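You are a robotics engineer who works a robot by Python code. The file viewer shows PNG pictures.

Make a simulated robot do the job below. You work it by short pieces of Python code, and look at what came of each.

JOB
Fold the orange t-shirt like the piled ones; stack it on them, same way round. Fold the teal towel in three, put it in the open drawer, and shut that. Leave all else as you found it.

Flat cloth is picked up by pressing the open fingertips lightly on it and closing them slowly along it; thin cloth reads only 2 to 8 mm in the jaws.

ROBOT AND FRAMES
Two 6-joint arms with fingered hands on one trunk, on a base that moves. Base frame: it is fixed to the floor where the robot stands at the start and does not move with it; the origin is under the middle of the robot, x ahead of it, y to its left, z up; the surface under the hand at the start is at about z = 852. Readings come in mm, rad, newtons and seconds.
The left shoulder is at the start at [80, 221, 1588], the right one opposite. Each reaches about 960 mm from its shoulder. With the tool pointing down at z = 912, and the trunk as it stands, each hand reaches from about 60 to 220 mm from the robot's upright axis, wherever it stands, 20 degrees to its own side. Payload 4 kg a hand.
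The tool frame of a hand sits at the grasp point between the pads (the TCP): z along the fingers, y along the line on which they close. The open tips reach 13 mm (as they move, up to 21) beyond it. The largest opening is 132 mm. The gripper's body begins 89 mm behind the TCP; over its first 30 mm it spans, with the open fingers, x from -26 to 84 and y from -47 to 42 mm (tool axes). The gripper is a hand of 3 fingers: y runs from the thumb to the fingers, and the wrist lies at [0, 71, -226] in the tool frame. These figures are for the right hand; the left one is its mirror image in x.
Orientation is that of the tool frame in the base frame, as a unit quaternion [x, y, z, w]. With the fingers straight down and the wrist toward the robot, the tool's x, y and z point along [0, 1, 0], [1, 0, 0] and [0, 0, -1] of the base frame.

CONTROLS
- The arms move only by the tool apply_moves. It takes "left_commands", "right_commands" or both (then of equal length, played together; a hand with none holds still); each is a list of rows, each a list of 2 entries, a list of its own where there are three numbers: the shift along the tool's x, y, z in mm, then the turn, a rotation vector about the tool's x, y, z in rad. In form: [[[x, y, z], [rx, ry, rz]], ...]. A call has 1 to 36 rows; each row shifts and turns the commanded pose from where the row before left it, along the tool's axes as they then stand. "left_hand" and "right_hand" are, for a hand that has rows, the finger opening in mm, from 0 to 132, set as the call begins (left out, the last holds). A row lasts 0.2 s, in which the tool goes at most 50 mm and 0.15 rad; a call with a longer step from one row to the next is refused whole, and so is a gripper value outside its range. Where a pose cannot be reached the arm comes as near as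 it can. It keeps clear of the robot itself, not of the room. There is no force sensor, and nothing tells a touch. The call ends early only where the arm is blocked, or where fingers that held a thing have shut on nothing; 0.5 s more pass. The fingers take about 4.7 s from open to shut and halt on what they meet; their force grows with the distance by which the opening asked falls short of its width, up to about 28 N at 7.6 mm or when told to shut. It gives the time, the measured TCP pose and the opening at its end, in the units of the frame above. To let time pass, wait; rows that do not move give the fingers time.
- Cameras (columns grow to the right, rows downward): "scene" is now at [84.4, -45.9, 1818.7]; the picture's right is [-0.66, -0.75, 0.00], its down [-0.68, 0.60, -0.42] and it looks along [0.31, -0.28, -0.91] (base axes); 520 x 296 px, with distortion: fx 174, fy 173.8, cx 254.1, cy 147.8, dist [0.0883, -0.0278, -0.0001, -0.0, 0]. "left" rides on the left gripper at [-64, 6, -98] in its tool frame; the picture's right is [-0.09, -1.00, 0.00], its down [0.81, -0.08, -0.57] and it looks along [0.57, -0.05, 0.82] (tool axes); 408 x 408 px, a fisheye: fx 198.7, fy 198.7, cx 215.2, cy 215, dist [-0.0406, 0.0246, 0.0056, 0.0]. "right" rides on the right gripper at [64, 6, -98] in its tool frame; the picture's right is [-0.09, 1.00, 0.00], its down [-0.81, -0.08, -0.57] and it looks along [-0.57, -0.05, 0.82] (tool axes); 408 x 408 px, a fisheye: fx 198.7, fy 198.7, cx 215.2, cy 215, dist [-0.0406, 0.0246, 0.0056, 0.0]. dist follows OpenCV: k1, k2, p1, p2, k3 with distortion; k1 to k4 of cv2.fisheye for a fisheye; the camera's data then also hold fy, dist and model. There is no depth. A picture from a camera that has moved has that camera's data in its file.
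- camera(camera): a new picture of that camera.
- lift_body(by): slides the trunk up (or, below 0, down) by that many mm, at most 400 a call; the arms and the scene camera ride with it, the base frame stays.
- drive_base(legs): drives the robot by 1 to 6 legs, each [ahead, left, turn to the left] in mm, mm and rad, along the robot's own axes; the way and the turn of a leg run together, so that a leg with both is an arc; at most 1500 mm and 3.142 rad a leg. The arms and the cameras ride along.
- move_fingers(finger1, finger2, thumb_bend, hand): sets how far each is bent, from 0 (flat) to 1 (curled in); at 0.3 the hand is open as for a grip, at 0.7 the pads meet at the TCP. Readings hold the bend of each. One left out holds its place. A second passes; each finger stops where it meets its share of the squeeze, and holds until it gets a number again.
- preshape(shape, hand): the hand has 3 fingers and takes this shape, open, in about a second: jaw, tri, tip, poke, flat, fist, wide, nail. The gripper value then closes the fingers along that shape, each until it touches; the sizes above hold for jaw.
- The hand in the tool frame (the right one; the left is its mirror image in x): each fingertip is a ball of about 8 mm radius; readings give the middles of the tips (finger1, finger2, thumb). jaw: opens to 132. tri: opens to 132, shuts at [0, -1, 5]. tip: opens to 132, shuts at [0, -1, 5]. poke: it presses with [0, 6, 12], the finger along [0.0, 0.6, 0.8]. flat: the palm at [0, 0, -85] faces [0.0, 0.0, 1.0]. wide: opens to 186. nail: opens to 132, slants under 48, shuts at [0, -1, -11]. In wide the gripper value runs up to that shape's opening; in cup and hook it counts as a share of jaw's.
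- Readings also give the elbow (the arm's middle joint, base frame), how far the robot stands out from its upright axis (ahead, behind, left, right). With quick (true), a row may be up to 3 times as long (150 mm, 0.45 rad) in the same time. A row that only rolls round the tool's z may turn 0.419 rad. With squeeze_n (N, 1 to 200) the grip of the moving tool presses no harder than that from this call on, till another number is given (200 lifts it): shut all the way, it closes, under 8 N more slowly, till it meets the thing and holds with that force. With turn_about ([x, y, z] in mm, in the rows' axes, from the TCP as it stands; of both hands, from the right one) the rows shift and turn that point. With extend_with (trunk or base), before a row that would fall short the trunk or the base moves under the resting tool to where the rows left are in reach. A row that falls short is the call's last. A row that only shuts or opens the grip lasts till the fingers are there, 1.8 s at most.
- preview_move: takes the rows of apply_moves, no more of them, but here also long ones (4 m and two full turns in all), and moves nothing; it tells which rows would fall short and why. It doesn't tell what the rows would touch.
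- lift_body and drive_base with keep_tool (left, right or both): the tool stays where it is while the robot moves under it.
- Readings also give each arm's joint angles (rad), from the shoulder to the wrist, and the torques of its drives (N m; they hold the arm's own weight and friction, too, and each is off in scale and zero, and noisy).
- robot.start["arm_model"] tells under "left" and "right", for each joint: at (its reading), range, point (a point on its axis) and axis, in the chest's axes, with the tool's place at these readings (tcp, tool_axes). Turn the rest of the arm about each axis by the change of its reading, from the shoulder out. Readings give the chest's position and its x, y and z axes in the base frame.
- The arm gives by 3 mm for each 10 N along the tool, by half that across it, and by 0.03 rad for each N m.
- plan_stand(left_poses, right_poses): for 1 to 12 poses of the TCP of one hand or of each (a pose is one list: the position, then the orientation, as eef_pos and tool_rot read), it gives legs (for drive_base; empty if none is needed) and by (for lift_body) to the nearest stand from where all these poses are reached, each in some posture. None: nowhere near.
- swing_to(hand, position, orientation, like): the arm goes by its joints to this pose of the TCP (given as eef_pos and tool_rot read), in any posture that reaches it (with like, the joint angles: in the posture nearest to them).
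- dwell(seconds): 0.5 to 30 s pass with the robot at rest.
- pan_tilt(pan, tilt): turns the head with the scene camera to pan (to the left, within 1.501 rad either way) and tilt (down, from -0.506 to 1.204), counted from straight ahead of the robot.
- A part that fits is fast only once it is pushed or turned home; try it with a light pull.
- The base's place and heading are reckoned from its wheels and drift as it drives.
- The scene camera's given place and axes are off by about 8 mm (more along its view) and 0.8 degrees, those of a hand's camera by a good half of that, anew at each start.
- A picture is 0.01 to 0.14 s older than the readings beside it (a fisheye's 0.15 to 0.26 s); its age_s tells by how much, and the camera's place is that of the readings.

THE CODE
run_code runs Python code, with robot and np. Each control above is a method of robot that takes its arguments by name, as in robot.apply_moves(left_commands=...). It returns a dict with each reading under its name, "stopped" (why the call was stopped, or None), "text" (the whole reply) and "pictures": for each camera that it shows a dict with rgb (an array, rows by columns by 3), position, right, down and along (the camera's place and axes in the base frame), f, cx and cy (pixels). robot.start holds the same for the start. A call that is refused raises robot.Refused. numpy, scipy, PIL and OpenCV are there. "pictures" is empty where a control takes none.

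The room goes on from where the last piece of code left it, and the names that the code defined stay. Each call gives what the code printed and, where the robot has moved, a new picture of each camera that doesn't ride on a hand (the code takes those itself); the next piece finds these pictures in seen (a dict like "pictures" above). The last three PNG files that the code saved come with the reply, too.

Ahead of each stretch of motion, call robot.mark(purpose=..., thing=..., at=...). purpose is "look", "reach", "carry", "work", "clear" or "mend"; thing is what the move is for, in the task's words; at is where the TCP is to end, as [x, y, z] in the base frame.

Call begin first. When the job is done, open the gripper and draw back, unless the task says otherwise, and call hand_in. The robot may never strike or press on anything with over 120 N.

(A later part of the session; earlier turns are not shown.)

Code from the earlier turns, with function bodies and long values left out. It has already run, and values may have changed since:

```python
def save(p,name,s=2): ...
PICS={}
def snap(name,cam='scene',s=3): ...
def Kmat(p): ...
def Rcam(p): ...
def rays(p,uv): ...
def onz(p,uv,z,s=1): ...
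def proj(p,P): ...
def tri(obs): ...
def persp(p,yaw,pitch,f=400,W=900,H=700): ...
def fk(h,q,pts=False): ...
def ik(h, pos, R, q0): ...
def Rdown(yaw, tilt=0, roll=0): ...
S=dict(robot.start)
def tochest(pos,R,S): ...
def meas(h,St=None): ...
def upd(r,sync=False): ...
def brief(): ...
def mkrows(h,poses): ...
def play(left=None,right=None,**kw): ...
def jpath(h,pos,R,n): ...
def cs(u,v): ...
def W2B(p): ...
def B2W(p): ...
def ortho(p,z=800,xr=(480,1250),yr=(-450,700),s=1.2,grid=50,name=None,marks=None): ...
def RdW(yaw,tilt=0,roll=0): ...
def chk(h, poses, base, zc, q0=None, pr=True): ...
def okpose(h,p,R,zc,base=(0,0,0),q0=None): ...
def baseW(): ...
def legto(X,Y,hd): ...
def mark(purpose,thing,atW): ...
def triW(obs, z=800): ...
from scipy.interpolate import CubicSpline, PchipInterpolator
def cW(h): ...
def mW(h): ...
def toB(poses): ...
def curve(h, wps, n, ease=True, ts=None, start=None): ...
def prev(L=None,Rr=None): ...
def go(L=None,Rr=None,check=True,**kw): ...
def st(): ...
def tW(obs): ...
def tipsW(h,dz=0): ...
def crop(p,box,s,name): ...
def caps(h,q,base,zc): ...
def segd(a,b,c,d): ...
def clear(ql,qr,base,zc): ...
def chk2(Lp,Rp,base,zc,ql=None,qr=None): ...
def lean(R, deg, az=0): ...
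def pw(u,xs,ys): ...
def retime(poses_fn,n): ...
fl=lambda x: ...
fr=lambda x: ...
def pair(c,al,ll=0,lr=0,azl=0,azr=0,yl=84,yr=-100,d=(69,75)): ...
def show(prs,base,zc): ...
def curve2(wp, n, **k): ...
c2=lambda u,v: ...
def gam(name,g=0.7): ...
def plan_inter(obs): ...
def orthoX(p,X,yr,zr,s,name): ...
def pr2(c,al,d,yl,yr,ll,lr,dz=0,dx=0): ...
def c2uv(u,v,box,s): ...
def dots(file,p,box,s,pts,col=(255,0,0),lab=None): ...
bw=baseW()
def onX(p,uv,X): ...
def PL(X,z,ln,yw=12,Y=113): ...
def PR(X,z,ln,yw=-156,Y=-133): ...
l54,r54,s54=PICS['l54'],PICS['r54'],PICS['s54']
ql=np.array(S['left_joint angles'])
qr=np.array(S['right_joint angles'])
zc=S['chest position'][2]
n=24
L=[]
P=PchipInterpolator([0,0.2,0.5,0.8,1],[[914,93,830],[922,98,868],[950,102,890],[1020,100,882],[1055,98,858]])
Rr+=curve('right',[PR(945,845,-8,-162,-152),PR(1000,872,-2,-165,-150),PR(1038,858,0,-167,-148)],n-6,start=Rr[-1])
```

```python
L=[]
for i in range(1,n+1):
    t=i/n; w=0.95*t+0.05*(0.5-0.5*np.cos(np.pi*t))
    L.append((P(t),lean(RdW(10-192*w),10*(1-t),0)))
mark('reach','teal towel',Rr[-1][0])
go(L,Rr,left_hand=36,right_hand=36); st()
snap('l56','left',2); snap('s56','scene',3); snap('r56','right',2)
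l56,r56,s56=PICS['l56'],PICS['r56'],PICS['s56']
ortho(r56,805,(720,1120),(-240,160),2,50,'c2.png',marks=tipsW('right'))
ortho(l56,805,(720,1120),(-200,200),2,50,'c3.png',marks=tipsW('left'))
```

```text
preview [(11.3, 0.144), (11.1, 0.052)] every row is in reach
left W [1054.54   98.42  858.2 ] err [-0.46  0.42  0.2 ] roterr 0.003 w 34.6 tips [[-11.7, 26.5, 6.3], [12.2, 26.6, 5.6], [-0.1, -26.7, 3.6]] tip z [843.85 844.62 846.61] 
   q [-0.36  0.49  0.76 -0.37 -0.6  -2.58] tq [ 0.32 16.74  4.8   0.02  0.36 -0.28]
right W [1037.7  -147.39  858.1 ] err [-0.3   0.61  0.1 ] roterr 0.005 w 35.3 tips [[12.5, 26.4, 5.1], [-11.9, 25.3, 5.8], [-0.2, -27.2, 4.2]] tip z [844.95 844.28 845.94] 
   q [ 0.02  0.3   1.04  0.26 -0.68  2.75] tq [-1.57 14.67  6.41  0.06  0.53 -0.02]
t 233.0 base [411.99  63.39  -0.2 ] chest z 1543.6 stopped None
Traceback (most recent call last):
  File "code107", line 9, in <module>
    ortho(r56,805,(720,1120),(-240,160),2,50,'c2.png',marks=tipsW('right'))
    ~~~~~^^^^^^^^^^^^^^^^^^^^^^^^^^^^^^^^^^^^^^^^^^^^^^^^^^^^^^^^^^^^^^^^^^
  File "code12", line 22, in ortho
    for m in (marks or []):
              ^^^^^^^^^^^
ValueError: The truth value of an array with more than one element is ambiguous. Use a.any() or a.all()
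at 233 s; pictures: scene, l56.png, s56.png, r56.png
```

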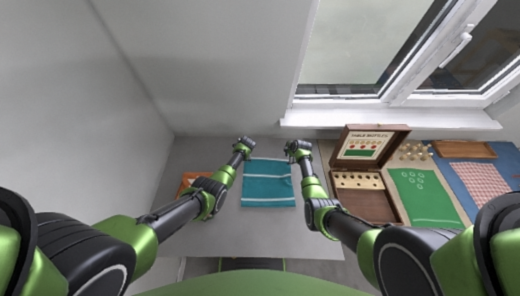

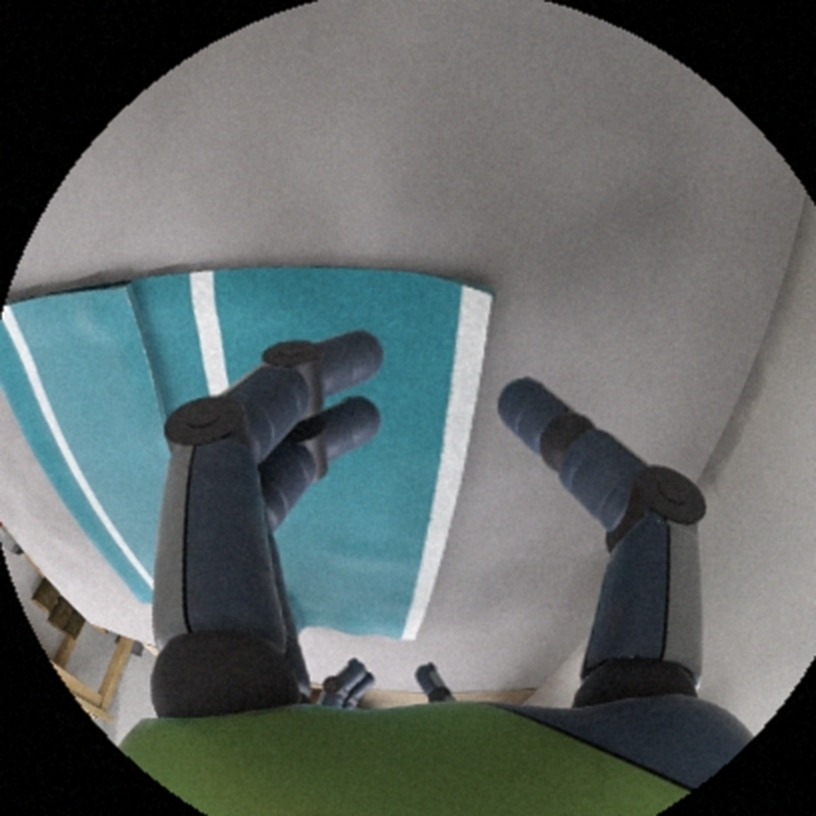

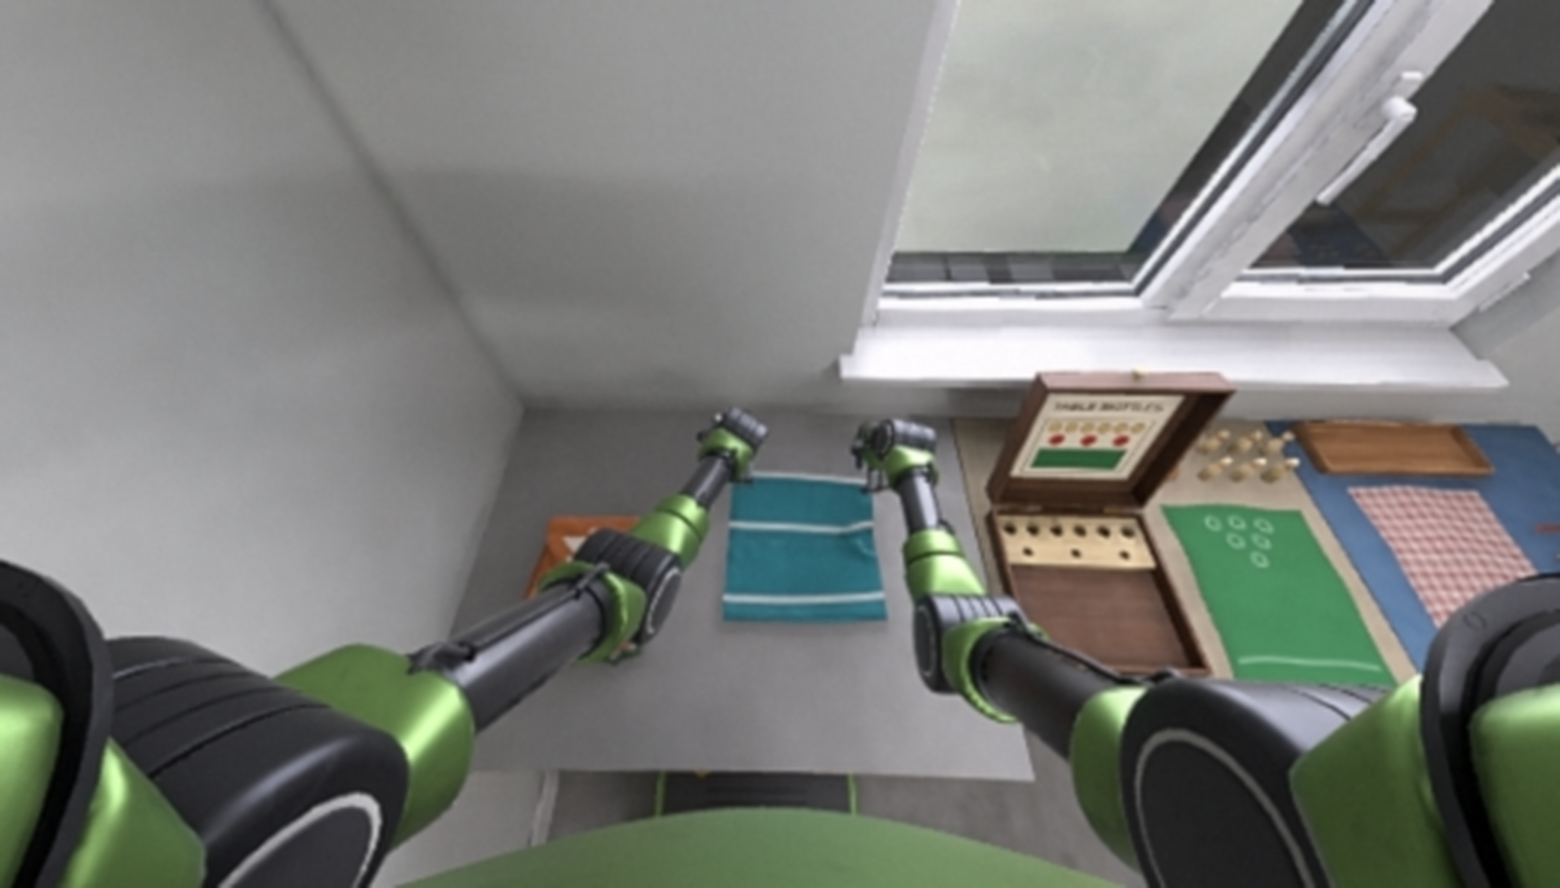

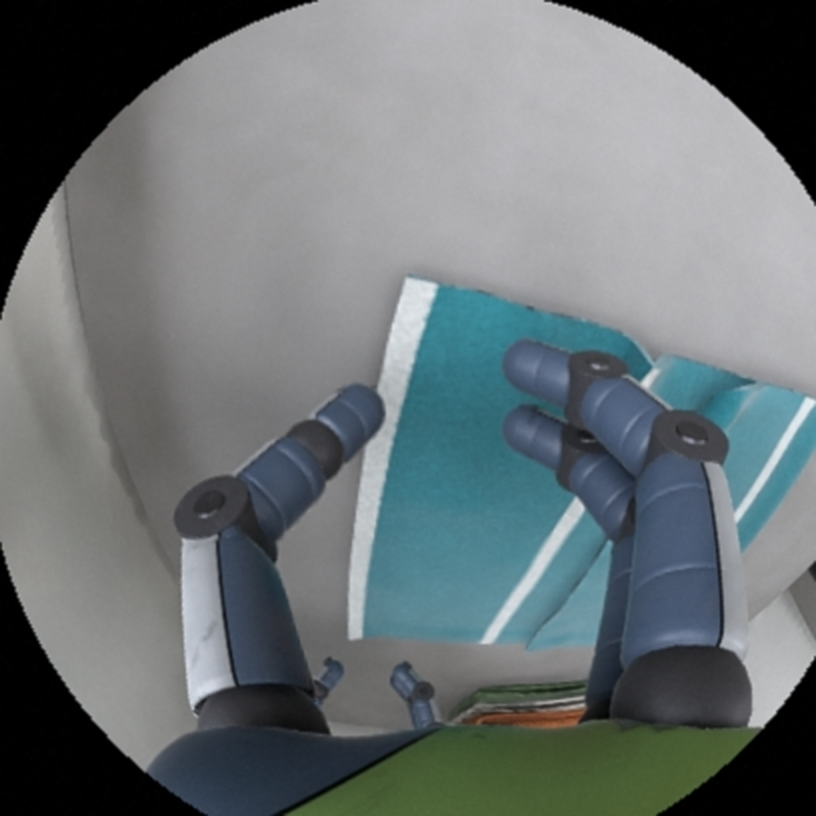

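```python
ortho(s56,808,(720,1120),(-220,180),2,50,'c1.png')
ortho(r56,805,(720,1120),(-240,160),2,50,'c2.png',marks=list(tipsW('right')))
ortho(l56,805,(720,1120),(-200,200),2,50,'c3.png',marks=list(tipsW('left')))
```

```text
at 233 s; pictures: c1.png, c2.png, c3.png
```

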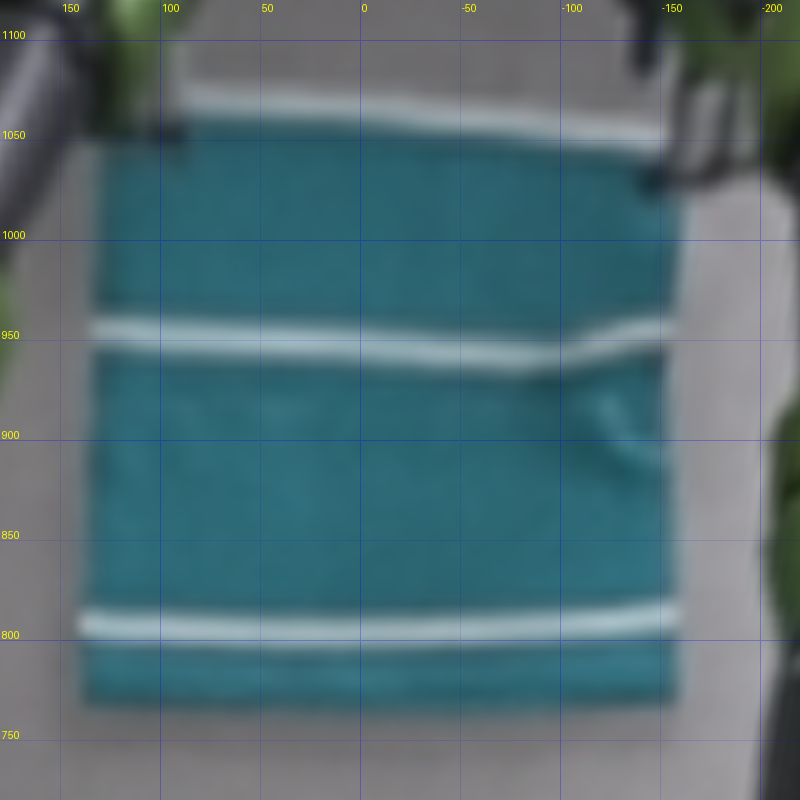

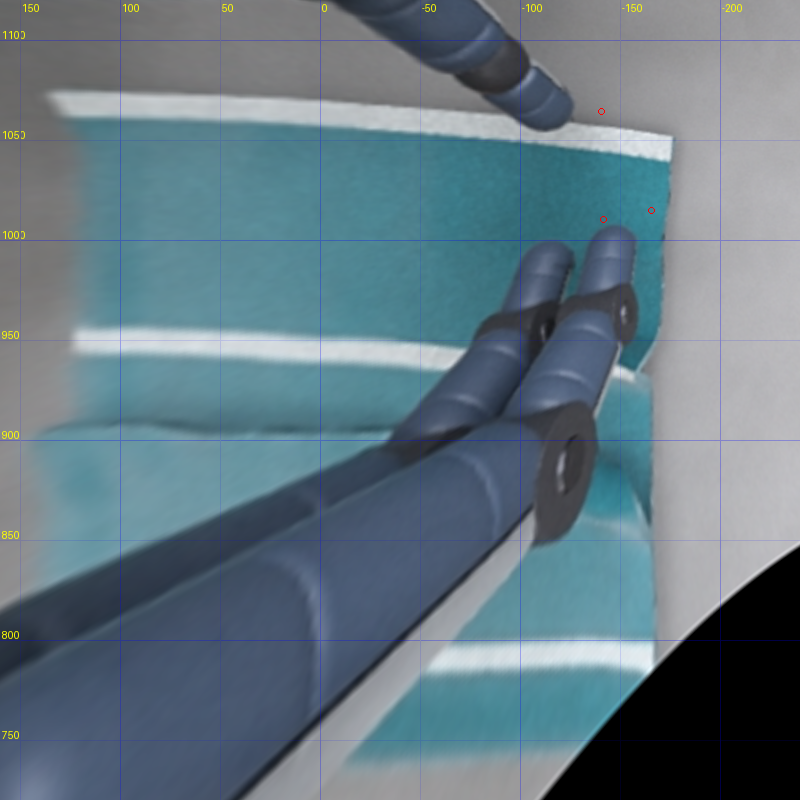

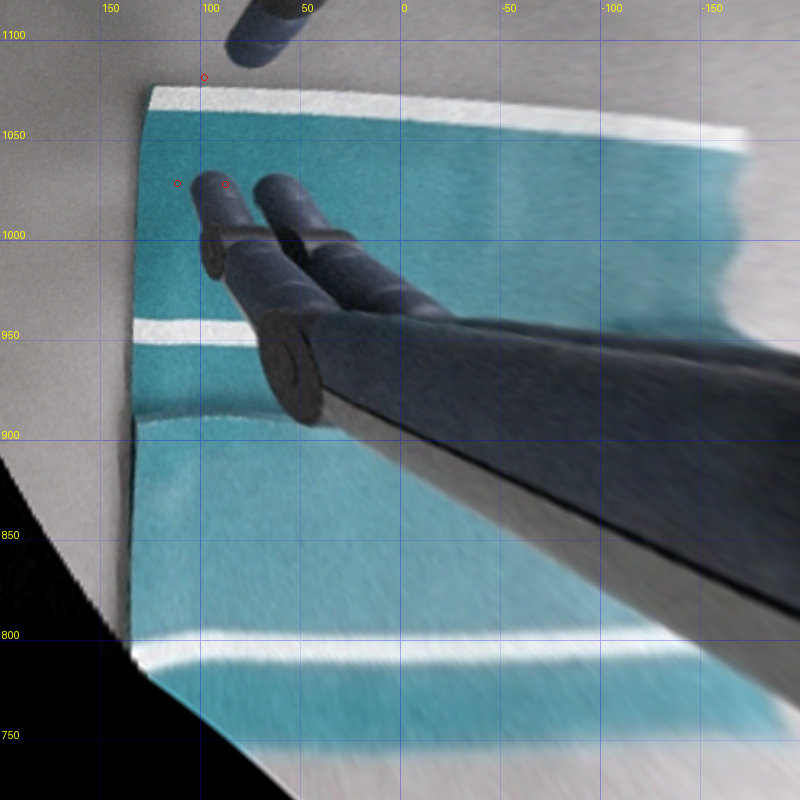

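```python
crop(r56,(290,150,408,270),8,'c1.png')
crop(s56,(270,160,305,215),20,'c2.png')
crop(l56,(60,280,220,345),7,'c3.png')
```

```text
at 233 s; pictures: c1.png, c2.png, c3.png
```

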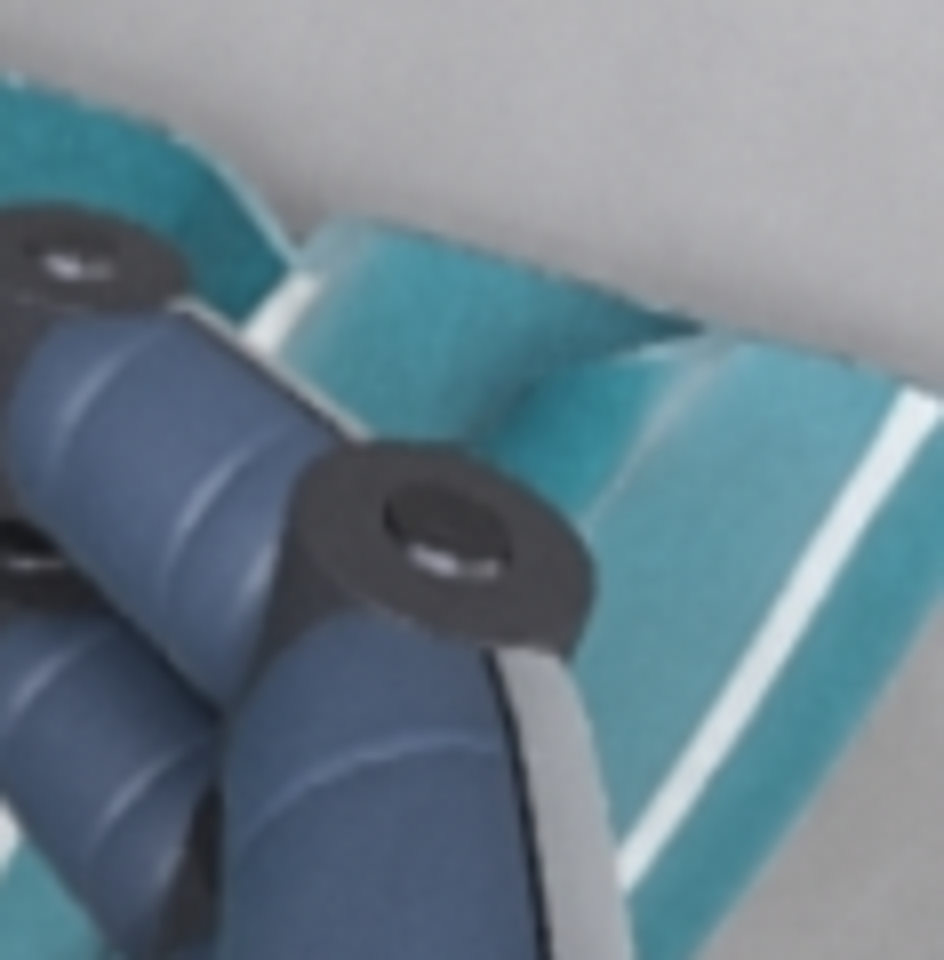

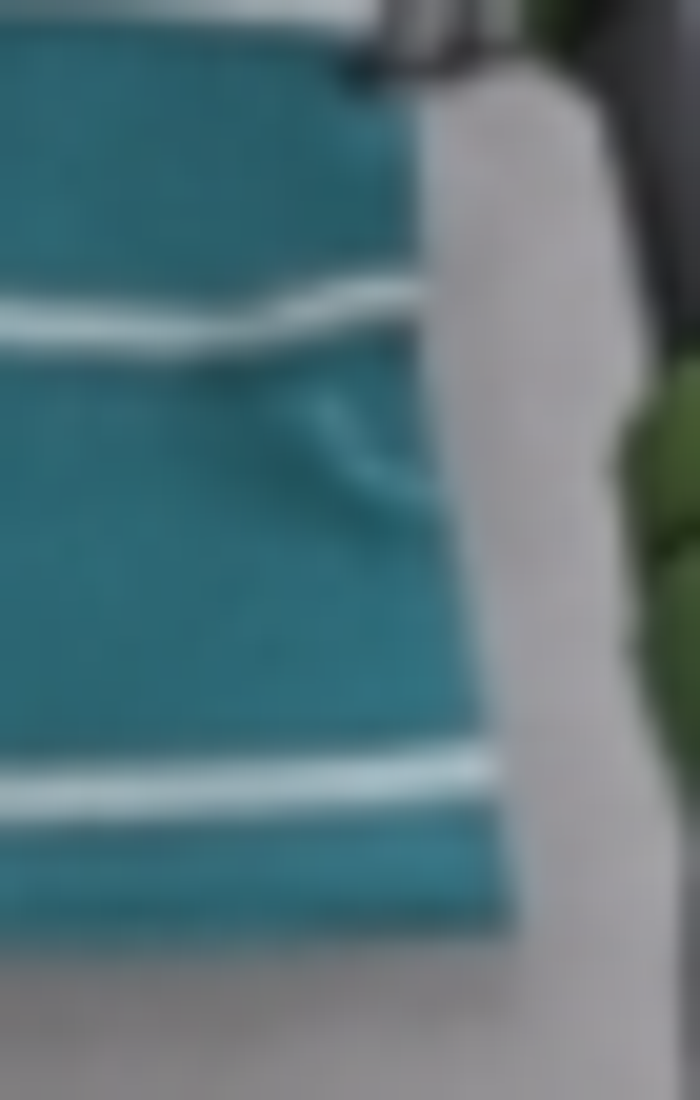

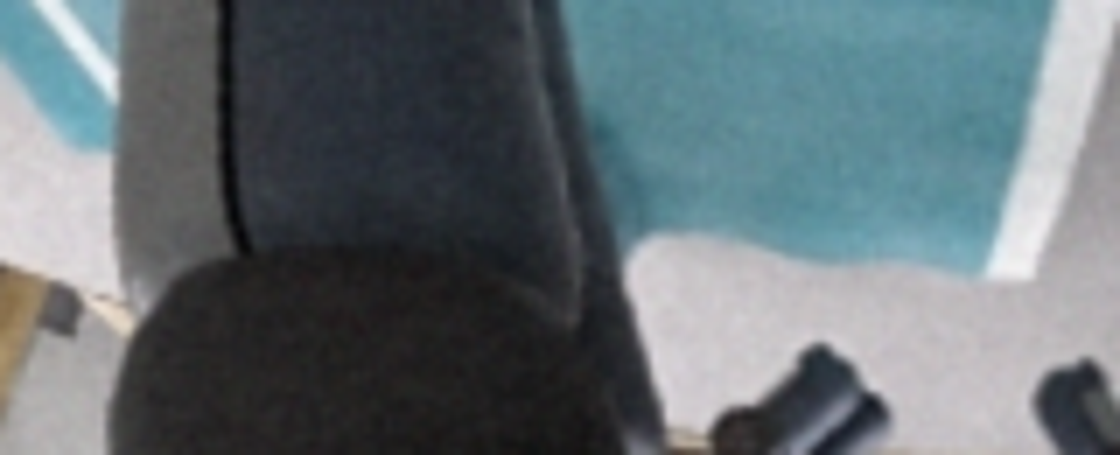

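```python
Rr=curve('right',[PR(960,866,-4,-167,-153),PR(886,850,-8,-167,-158)],7)
mark('mend','teal towel',Rr[-1][0])
go(None,Rr); st()
snap('r57','right',2); snap('l57','left',2)
r57=PICS['r57']
ortho(r57,812,(800,1000),(-220,-40),4,20,'c2.png',marks=list(tipsW('right')))
crop(r57,(150,100,330,290),5,'c1.png')
```

```text
preview [(27.2, 0.025)] every row is in reach
left W [1054.54   98.42  858.3 ] err [-0.46  0.42  0.3 ] roterr 0.005 w 34.6 tips [[-11.7, 26.5, 6.3], [12.2, 26.6, 5.6], [-0.1, -26.7, 3.6]] tip z [843.97 844.77 846.68] 
   q [-0.36  0.49  0.75 -0.37 -0.6  -2.58] tq [ 0.68 16.97  4.68 -0.11  0.42 -0.26]
right W [ 886.19 -157.67  850.  ] err [0.19 0.33 0.  ] roterr 0.006 w 35.3 tips [[12.5, 26.4, 5.1], [-11.9, 25.3, 5.8], [-0.2, -27.2, 4.2]] tip z [839.98 839.98 834.28] 
   q [ 0.05 -0.04  1.48  0.23 -0.9   2.78] tq [-0.81  8.09  6.84  0.04  0.22  0.03]
t 235.0 base [411.99  63.39  -0.2 ] chest z 1543.6 stopped None
at 235 s; pictures: scene, l57.png, c2.png, c1.png
```

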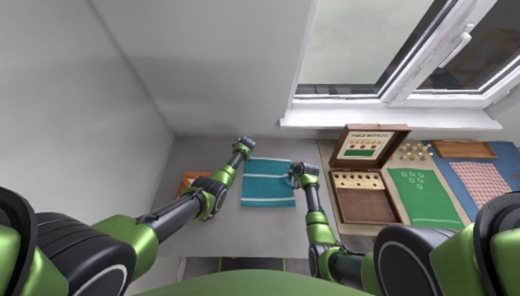

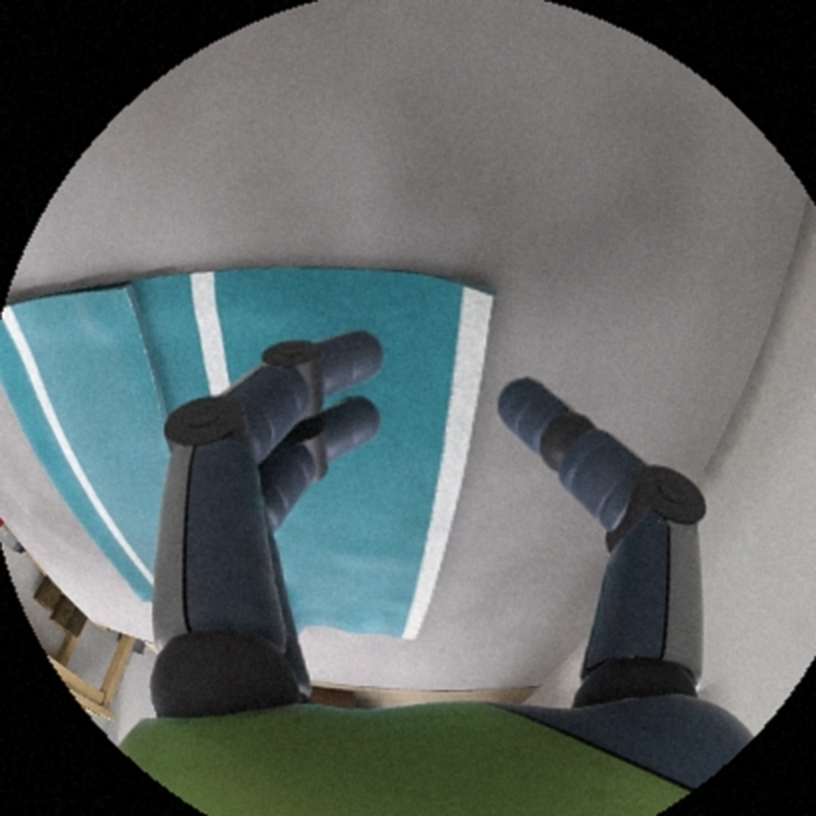

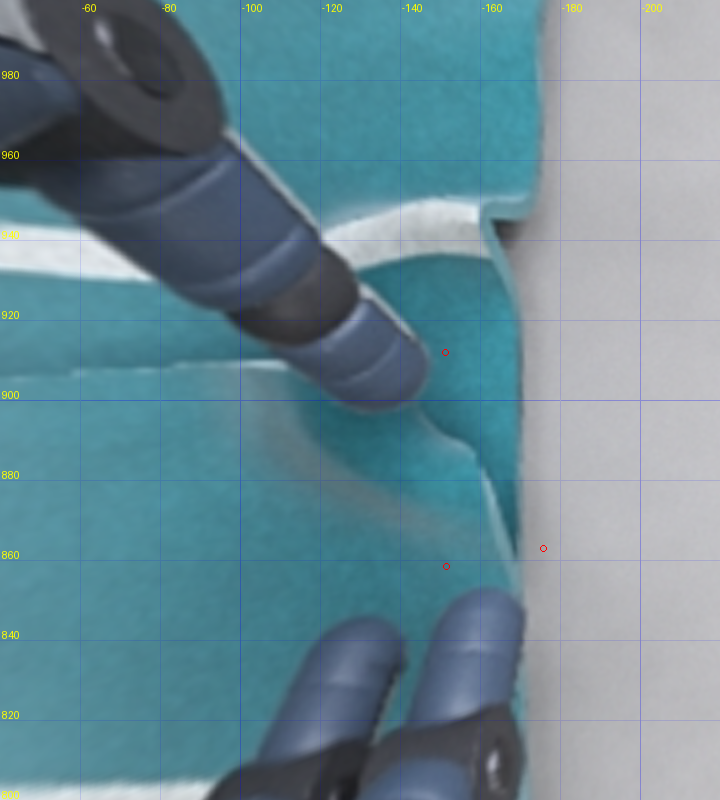

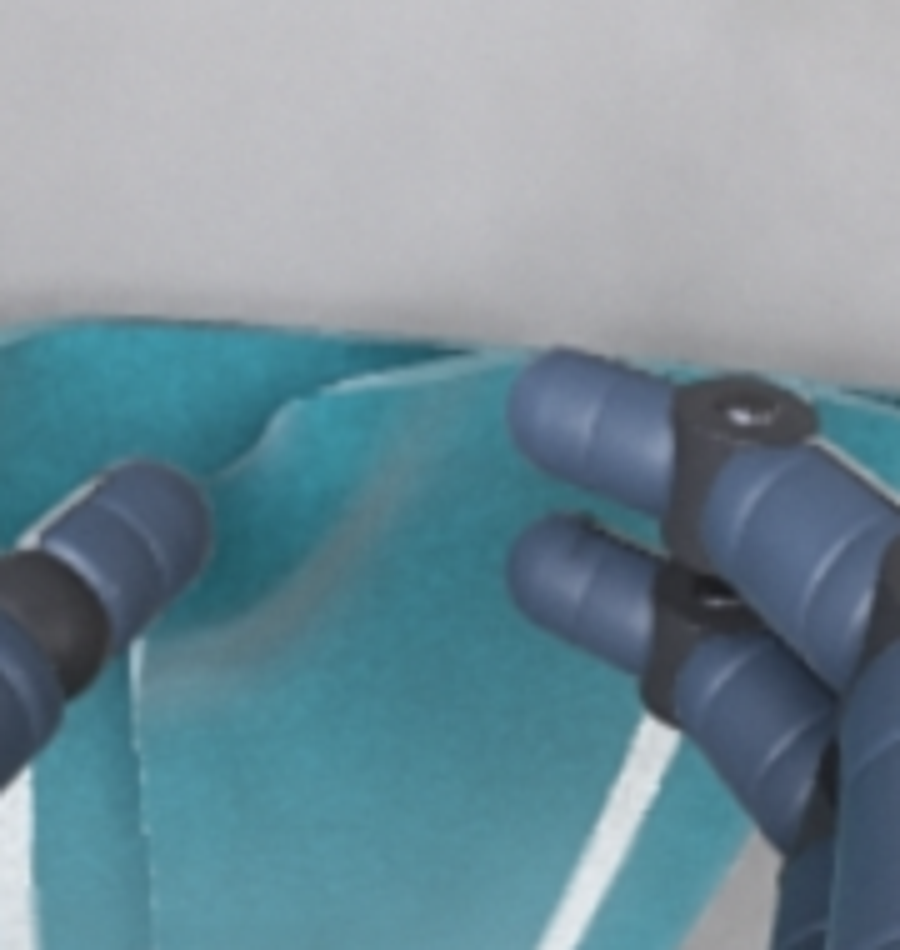

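```python
Rr=[PR(885,842,-11,-167,-158),PR(884,833,-14,-167,-158),PR(883,827.5,-14,-167,-158),PR(877,827.5,-14,-167,-154),PR(870,830,-14,-167,-150),PR(864,835,-14,-167,-146),PR(860,843,-14,-167,-143),PR(861,855,-13,-167,-143),PR(868,866,-11,-167,-145)]
mark('mend','teal towel',Rr[-1][0])
go(None,Rr); st()
snap('r58','right',2)
r58=PICS['r58']
ortho(r58,812,(800,1000),(-220,-40),4,20,'c2.png',marks=list(tipsW('right')))
crop(r58,(110,90,330,290),4,'c1.png')
```

```text
preview [(13.2, 0.052)] every row is in reach
left W [1054.73   98.48  858.2 ] err [-0.27  0.48  0.2 ] roterr 0.006 w 34.6 tips [[-11.7, 26.5, 6.3], [12.2, 26.6, 5.6], [-0.1, -26.7, 3.6]] tip z [843.88 844.72 846.55] 
   q [-0.36  0.49  0.75 -0.37 -0.6  -2.58] tq [-0.26 15.97  4.89 -0.15  0.33 -0.21]
right W [ 868.58 -144.35  865.6 ] err [ 0.58  0.65 -0.4 ] roterr 0.002 w 35.3 tips [[12.5, 26.4, 5.1], [-11.9, 25.3, 5.8], [-0.2, -27.2, 4.2]] tip z [857.01 857.17 848.38] 
   q [ 0.01 -0.07  1.56  0.18 -1.    2.85] tq [-0.78  7.01  7.16  0.05  0.32 -0.01]
t 237.3 base [411.99  63.39  -0.2 ] chest z 1543.6 stopped None
at 237 s; pictures: scene, r58.png, c2.png, c1.png
```

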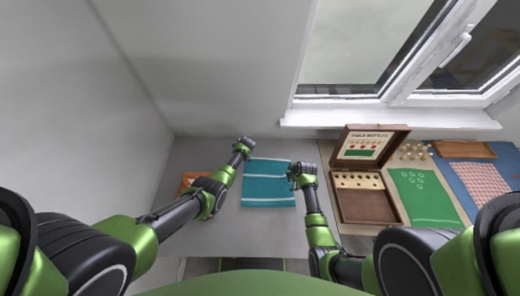

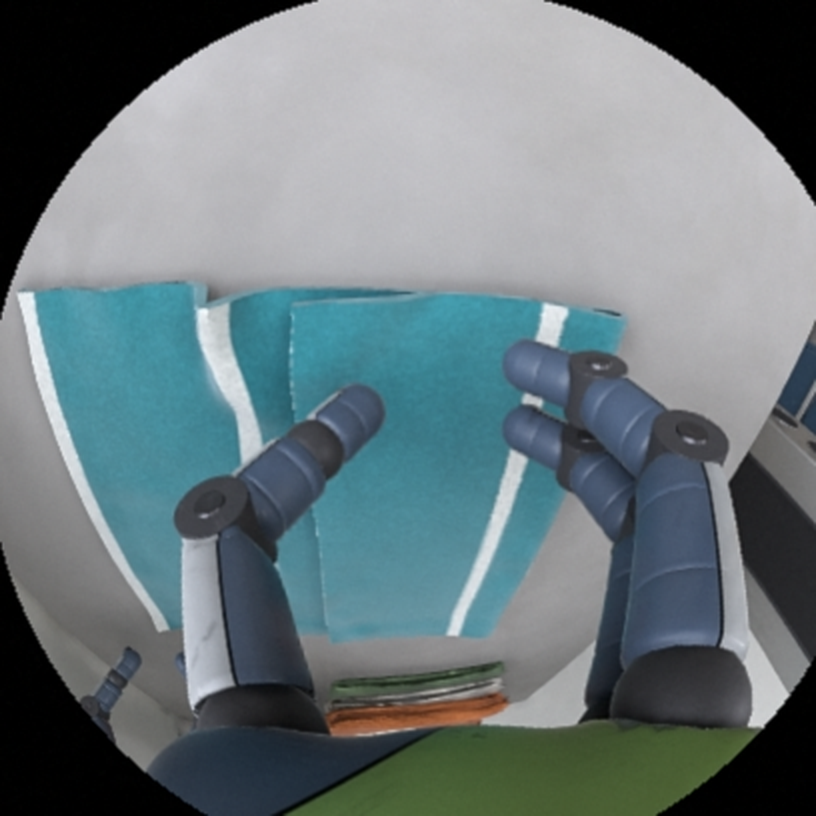

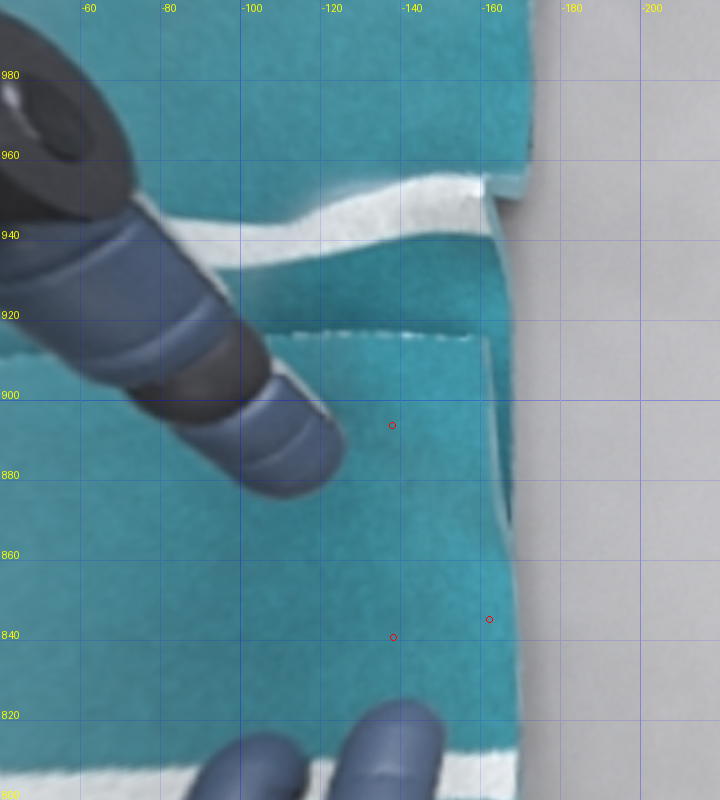

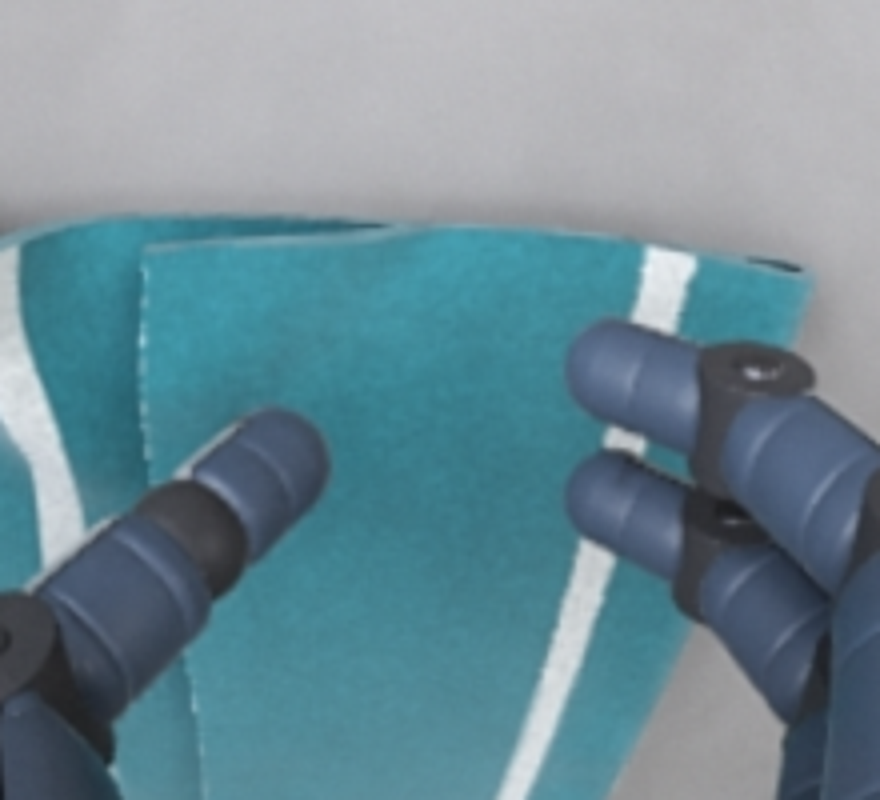

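```python
Rr=curve('right',[PR(960,874,-5,-167,-146),PR(1036,858,0,-167,-147)],7)
L=curve('left',[PL(1059,858,0,-182,101)],7)
mark('reach','teal towel',(1036,-147,813))
go(L,Rr)
r=robot.lift_body(by=-37); upd(r,True); st()
L=[PL(1059,816,0,-182,101),PL(1059,812.5,0,-182,101)]
Rr=[PR(1036,816,0,-167,-147),PR(1036,812.5,0,-167,-147)]
go(L,Rr); st()
snap('l59','left',2); snap('r59','right',2)
```

```text
preview [(0.9, 0.0), (30.0, 0.034)] every row is in reach
left W [1058.37  100.89  821.4 ] err [0. 0. 0.] roterr 0.0 w 34.6 tips [[-11.7, 26.5, 6.3], [12.2, 26.6, 5.6], [-0.1, -26.7, 3.6]] tip z [807.07 807.87 809.78] 
   q [-0.35  0.5   0.73 -0.37 -0.59 -2.58] tq [ 0.32 17.38  4.6  -0.21  0.42 -0.26]
right W [1036.02 -146.03  820.8 ] err [0. 0. 0.] roterr 0.0 w 35.3 tips [[12.5, 26.4, 5.1], [-11.9, 25.3, 5.8], [-0.2, -27.2, 4.2]] tip z [807.57 806.91 808.71] 
   q [ 0.01  0.3   1.05  0.25 -0.67  2.76] tq [-1.71 14.32  6.33  0.13  0.51  0.02]
t 240.4 base [411.99  63.39  -0.2 ] chest z 1507.4 stopped None
preview [(5.4, 0.005), (4.9, 0.004)] every row is in reach
left W [1059.19  100.62  816.4 ] err [ 0.19 -0.38  3.9 ] roterr 0.004 w 35.8 tips [[-12.5, 25.1, 5.0], [12.2, 26.1, 4.2], [-0.1, -26.7, 3.6]] tip z [803.51 804.26 804.71] 
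   q [-0.35  0.54  0.65 -0.4  -0.56 -2.55] tq [ 0.85 13.63  1.98 -0.12  0.32 -0.28]
right W [1036.2 -146.6  816.3] err [0.2 0.4 3.8] roterr 0.004 w 35.9 tips [[12.5, 26.4, 5.1], [-11.9, 25.3, 5.8], [-0.2, -27.2, 4.2]] tip z [803.07 802.41 804.21] 
   q [ 0.01  0.31  1.01  0.26 -0.65  2.75] tq [-0.78 12.14  4.56 -0.15  0.52 -0.12]
t 241.4 base [411.86  63.45  -0.2 ] chest z 1507.6 stopped None
at 241 s; pictures: scene, l59.png, r59.png
```

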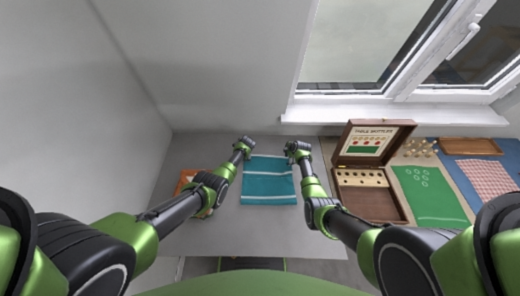

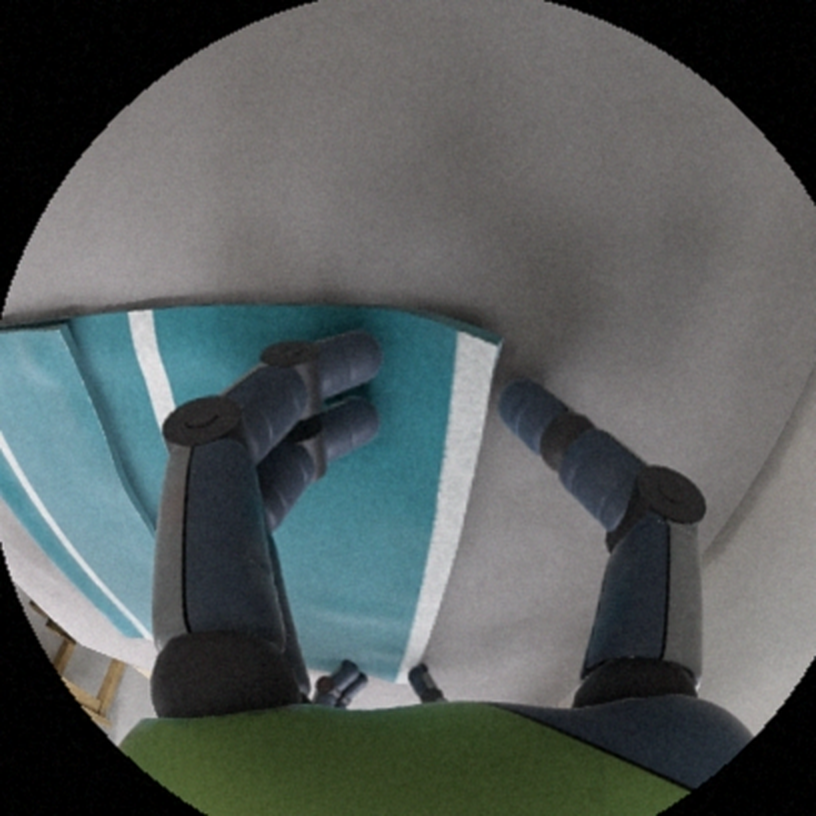

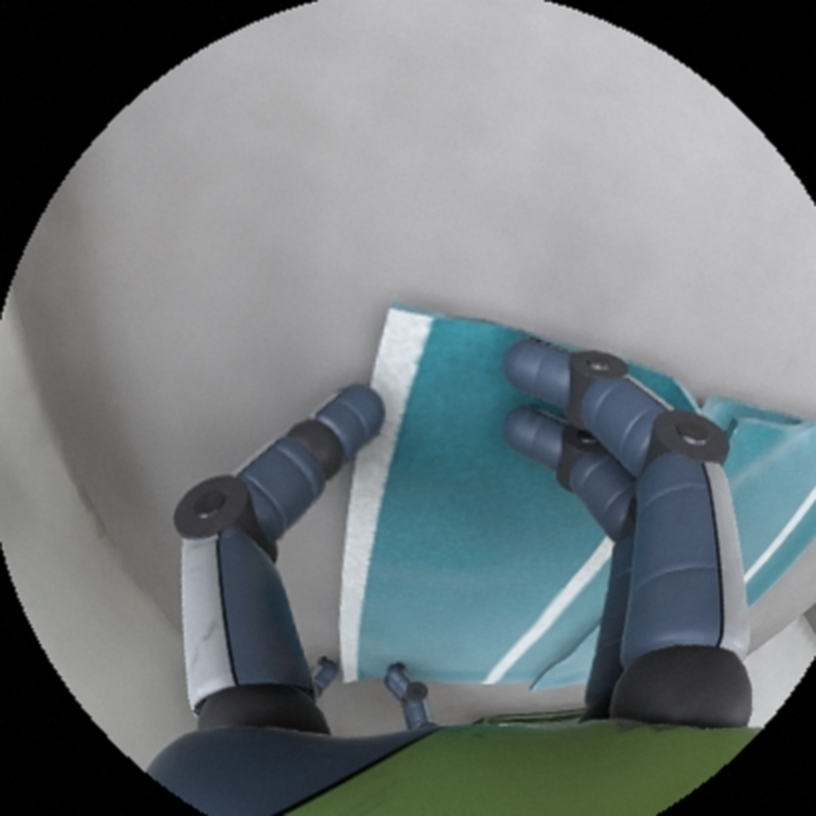

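```python
sh=[1.5,4.5,8,11.5,15,18,19.5,20]
ln=[-2,-3,-3,-3,-3,-2,-1,0]
dR=np.array([np.cos(np.radians(-167)),np.sin(np.radians(-167))])
L=[PL(1059-s,812.5,l,-182,101) for s,l in zip(sh,ln)]
Rr=[PR(1036+s*dR[0],812.5,l,-167,-147+0.3*s*dR[1]) for s,l in zip(sh,ln)]
mark('reach','teal towel',Rr[-1][0])
go(L,Rr,left_hand=0,right_hand=0); st()
snap('l60','left',2); snap('r60','right',2)
```

```text
preview [(3.5, 0.035), (3.4, 0.035)] every row is in reach
left W [1040.09  100.69  817.  ] err [ 1.09 -0.31  4.5 ] roterr 0.007 w 0.0 tips [[-12.3, 6.9, 5.6], [11.8, 6.2, 6.3], [0.4, -14.1, 6.7]] tip z [803.35 802.66 802.4 ] 
   q [-0.37  0.44  0.81 -0.38 -0.61 -2.56] tq [ 0.36 12.48  2.1  -0.11  0.32 -0.24]
right W [1016.99 -148.88  816.8 ] err [ 0.48 -0.53  4.3 ] roterr 0.004 w 0.0 tips [[12.1, 5.9, 5.7], [-11.9, 7.1, 5.8], [0.0, -14.5, 5.8]] tip z [803.08 802.98 803.04] 
   q [ 0.02  0.25  1.1   0.25 -0.68  2.75] tq [-1.22 11.03  4.1  -0.11  0.16  0.05]
t 243.5 base [411.86  63.45  -0.2 ] chest z 1507.4 stopped None
at 244 s; pictures: scene, l60.png, r60.png
```

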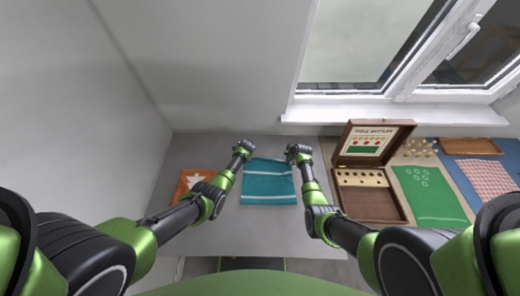

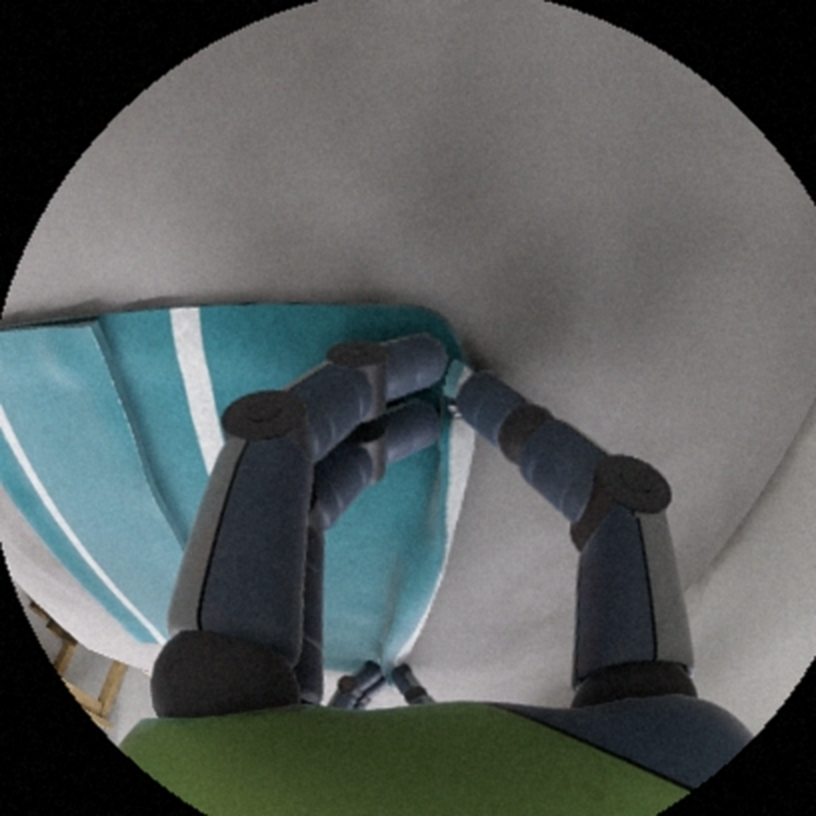

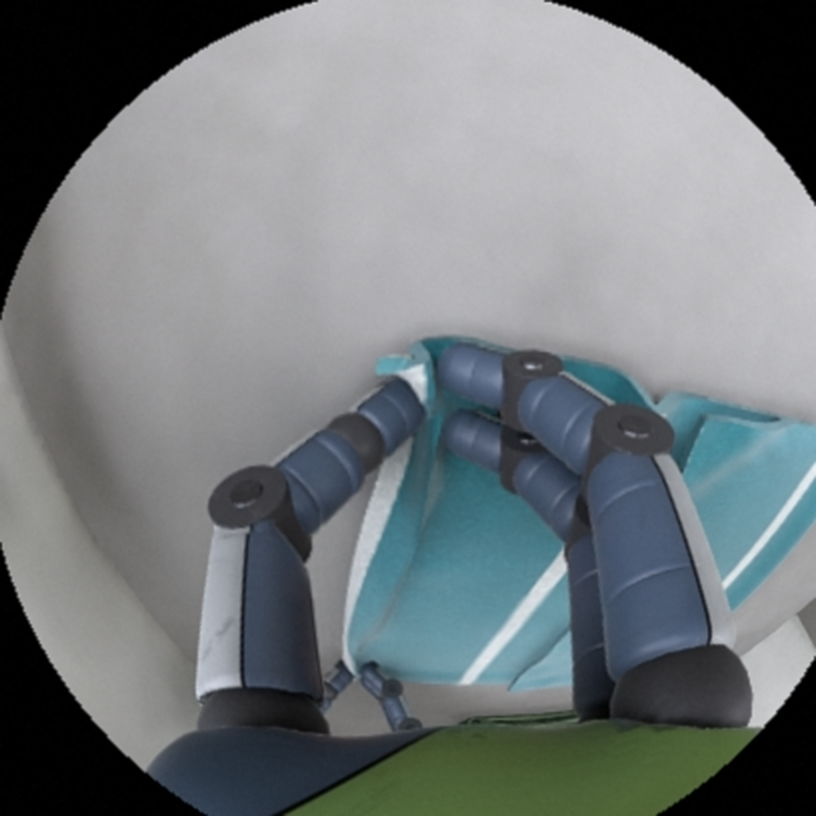

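```python
ql=np.array(S['left_joint angles']); qr=np.array(S['right_joint angles']); zc=S['chest position'][2]
Lw=[PL(1030,862,-3,-182,102),PL(995,908,0,-181,103),PL(935,930,8,-180,105),PL(875,912,15,-179,107),PL(832,872,18,-178,108),PL(815,836,16,-178,108)]
Rw=[PR(1019,862,-3,-167,-147),PR(992,905,0,-167,-146),PR(937,926,8,-167,-144),PR(881,908,15,-167,-142),PR(841,870,18,-167,-141),PR(825,836,16,-167,-141)]
ts=[0,55,112,175,238,297,345]
L=curve('left',Lw,18,ts=ts); Rr=curve('right',Rw,18,ts=ts)
mark('work','teal towel',Rr[-1][0])
go(L,Rr); st()
snap('l61','left',2); snap('s61','scene',3); snap('r61','right',2)
```

```text
preview [(25.1, 0.054), (23.2, 0.053)] every row is in reach
left W [814.76 109.09 835.9 ] err [-0.24  1.09 -0.1 ] roterr 0.006 w 0.0 tips [[-12.8, 0.3, 3.5], [11.8, 5.5, 4.0], [0.1, -9.1, 3.6]] tip z [824.35 822.62 826.99] 
   q [-0.76 -0.28  1.65 -0.94 -0.82 -1.88] tq [ 0.39  2.11  4.76 -0.44 -0.01 -0.24]
right W [ 824.45 -141.05  836.2 ] err [-0.55 -0.05  0.2 ] roterr 0.002 w 0.7 tips [[11.8, 4.0, 4.1], [-12.0, 4.0, 4.3], [0.0, -12.0, 4.1]] tip z [823.89 822.28 827.48] 
   q [ 0.01 -0.43  1.76  0.41 -0.41  2.58] tq [-0.69  1.52  6.26 -0.02  0.64  0.01]
t 247.7 base [411.99  63.39  -0.2 ] chest z 1507.3 stopped None
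at 248 s; pictures: scene, l61.png, s61.png, r61.png
```

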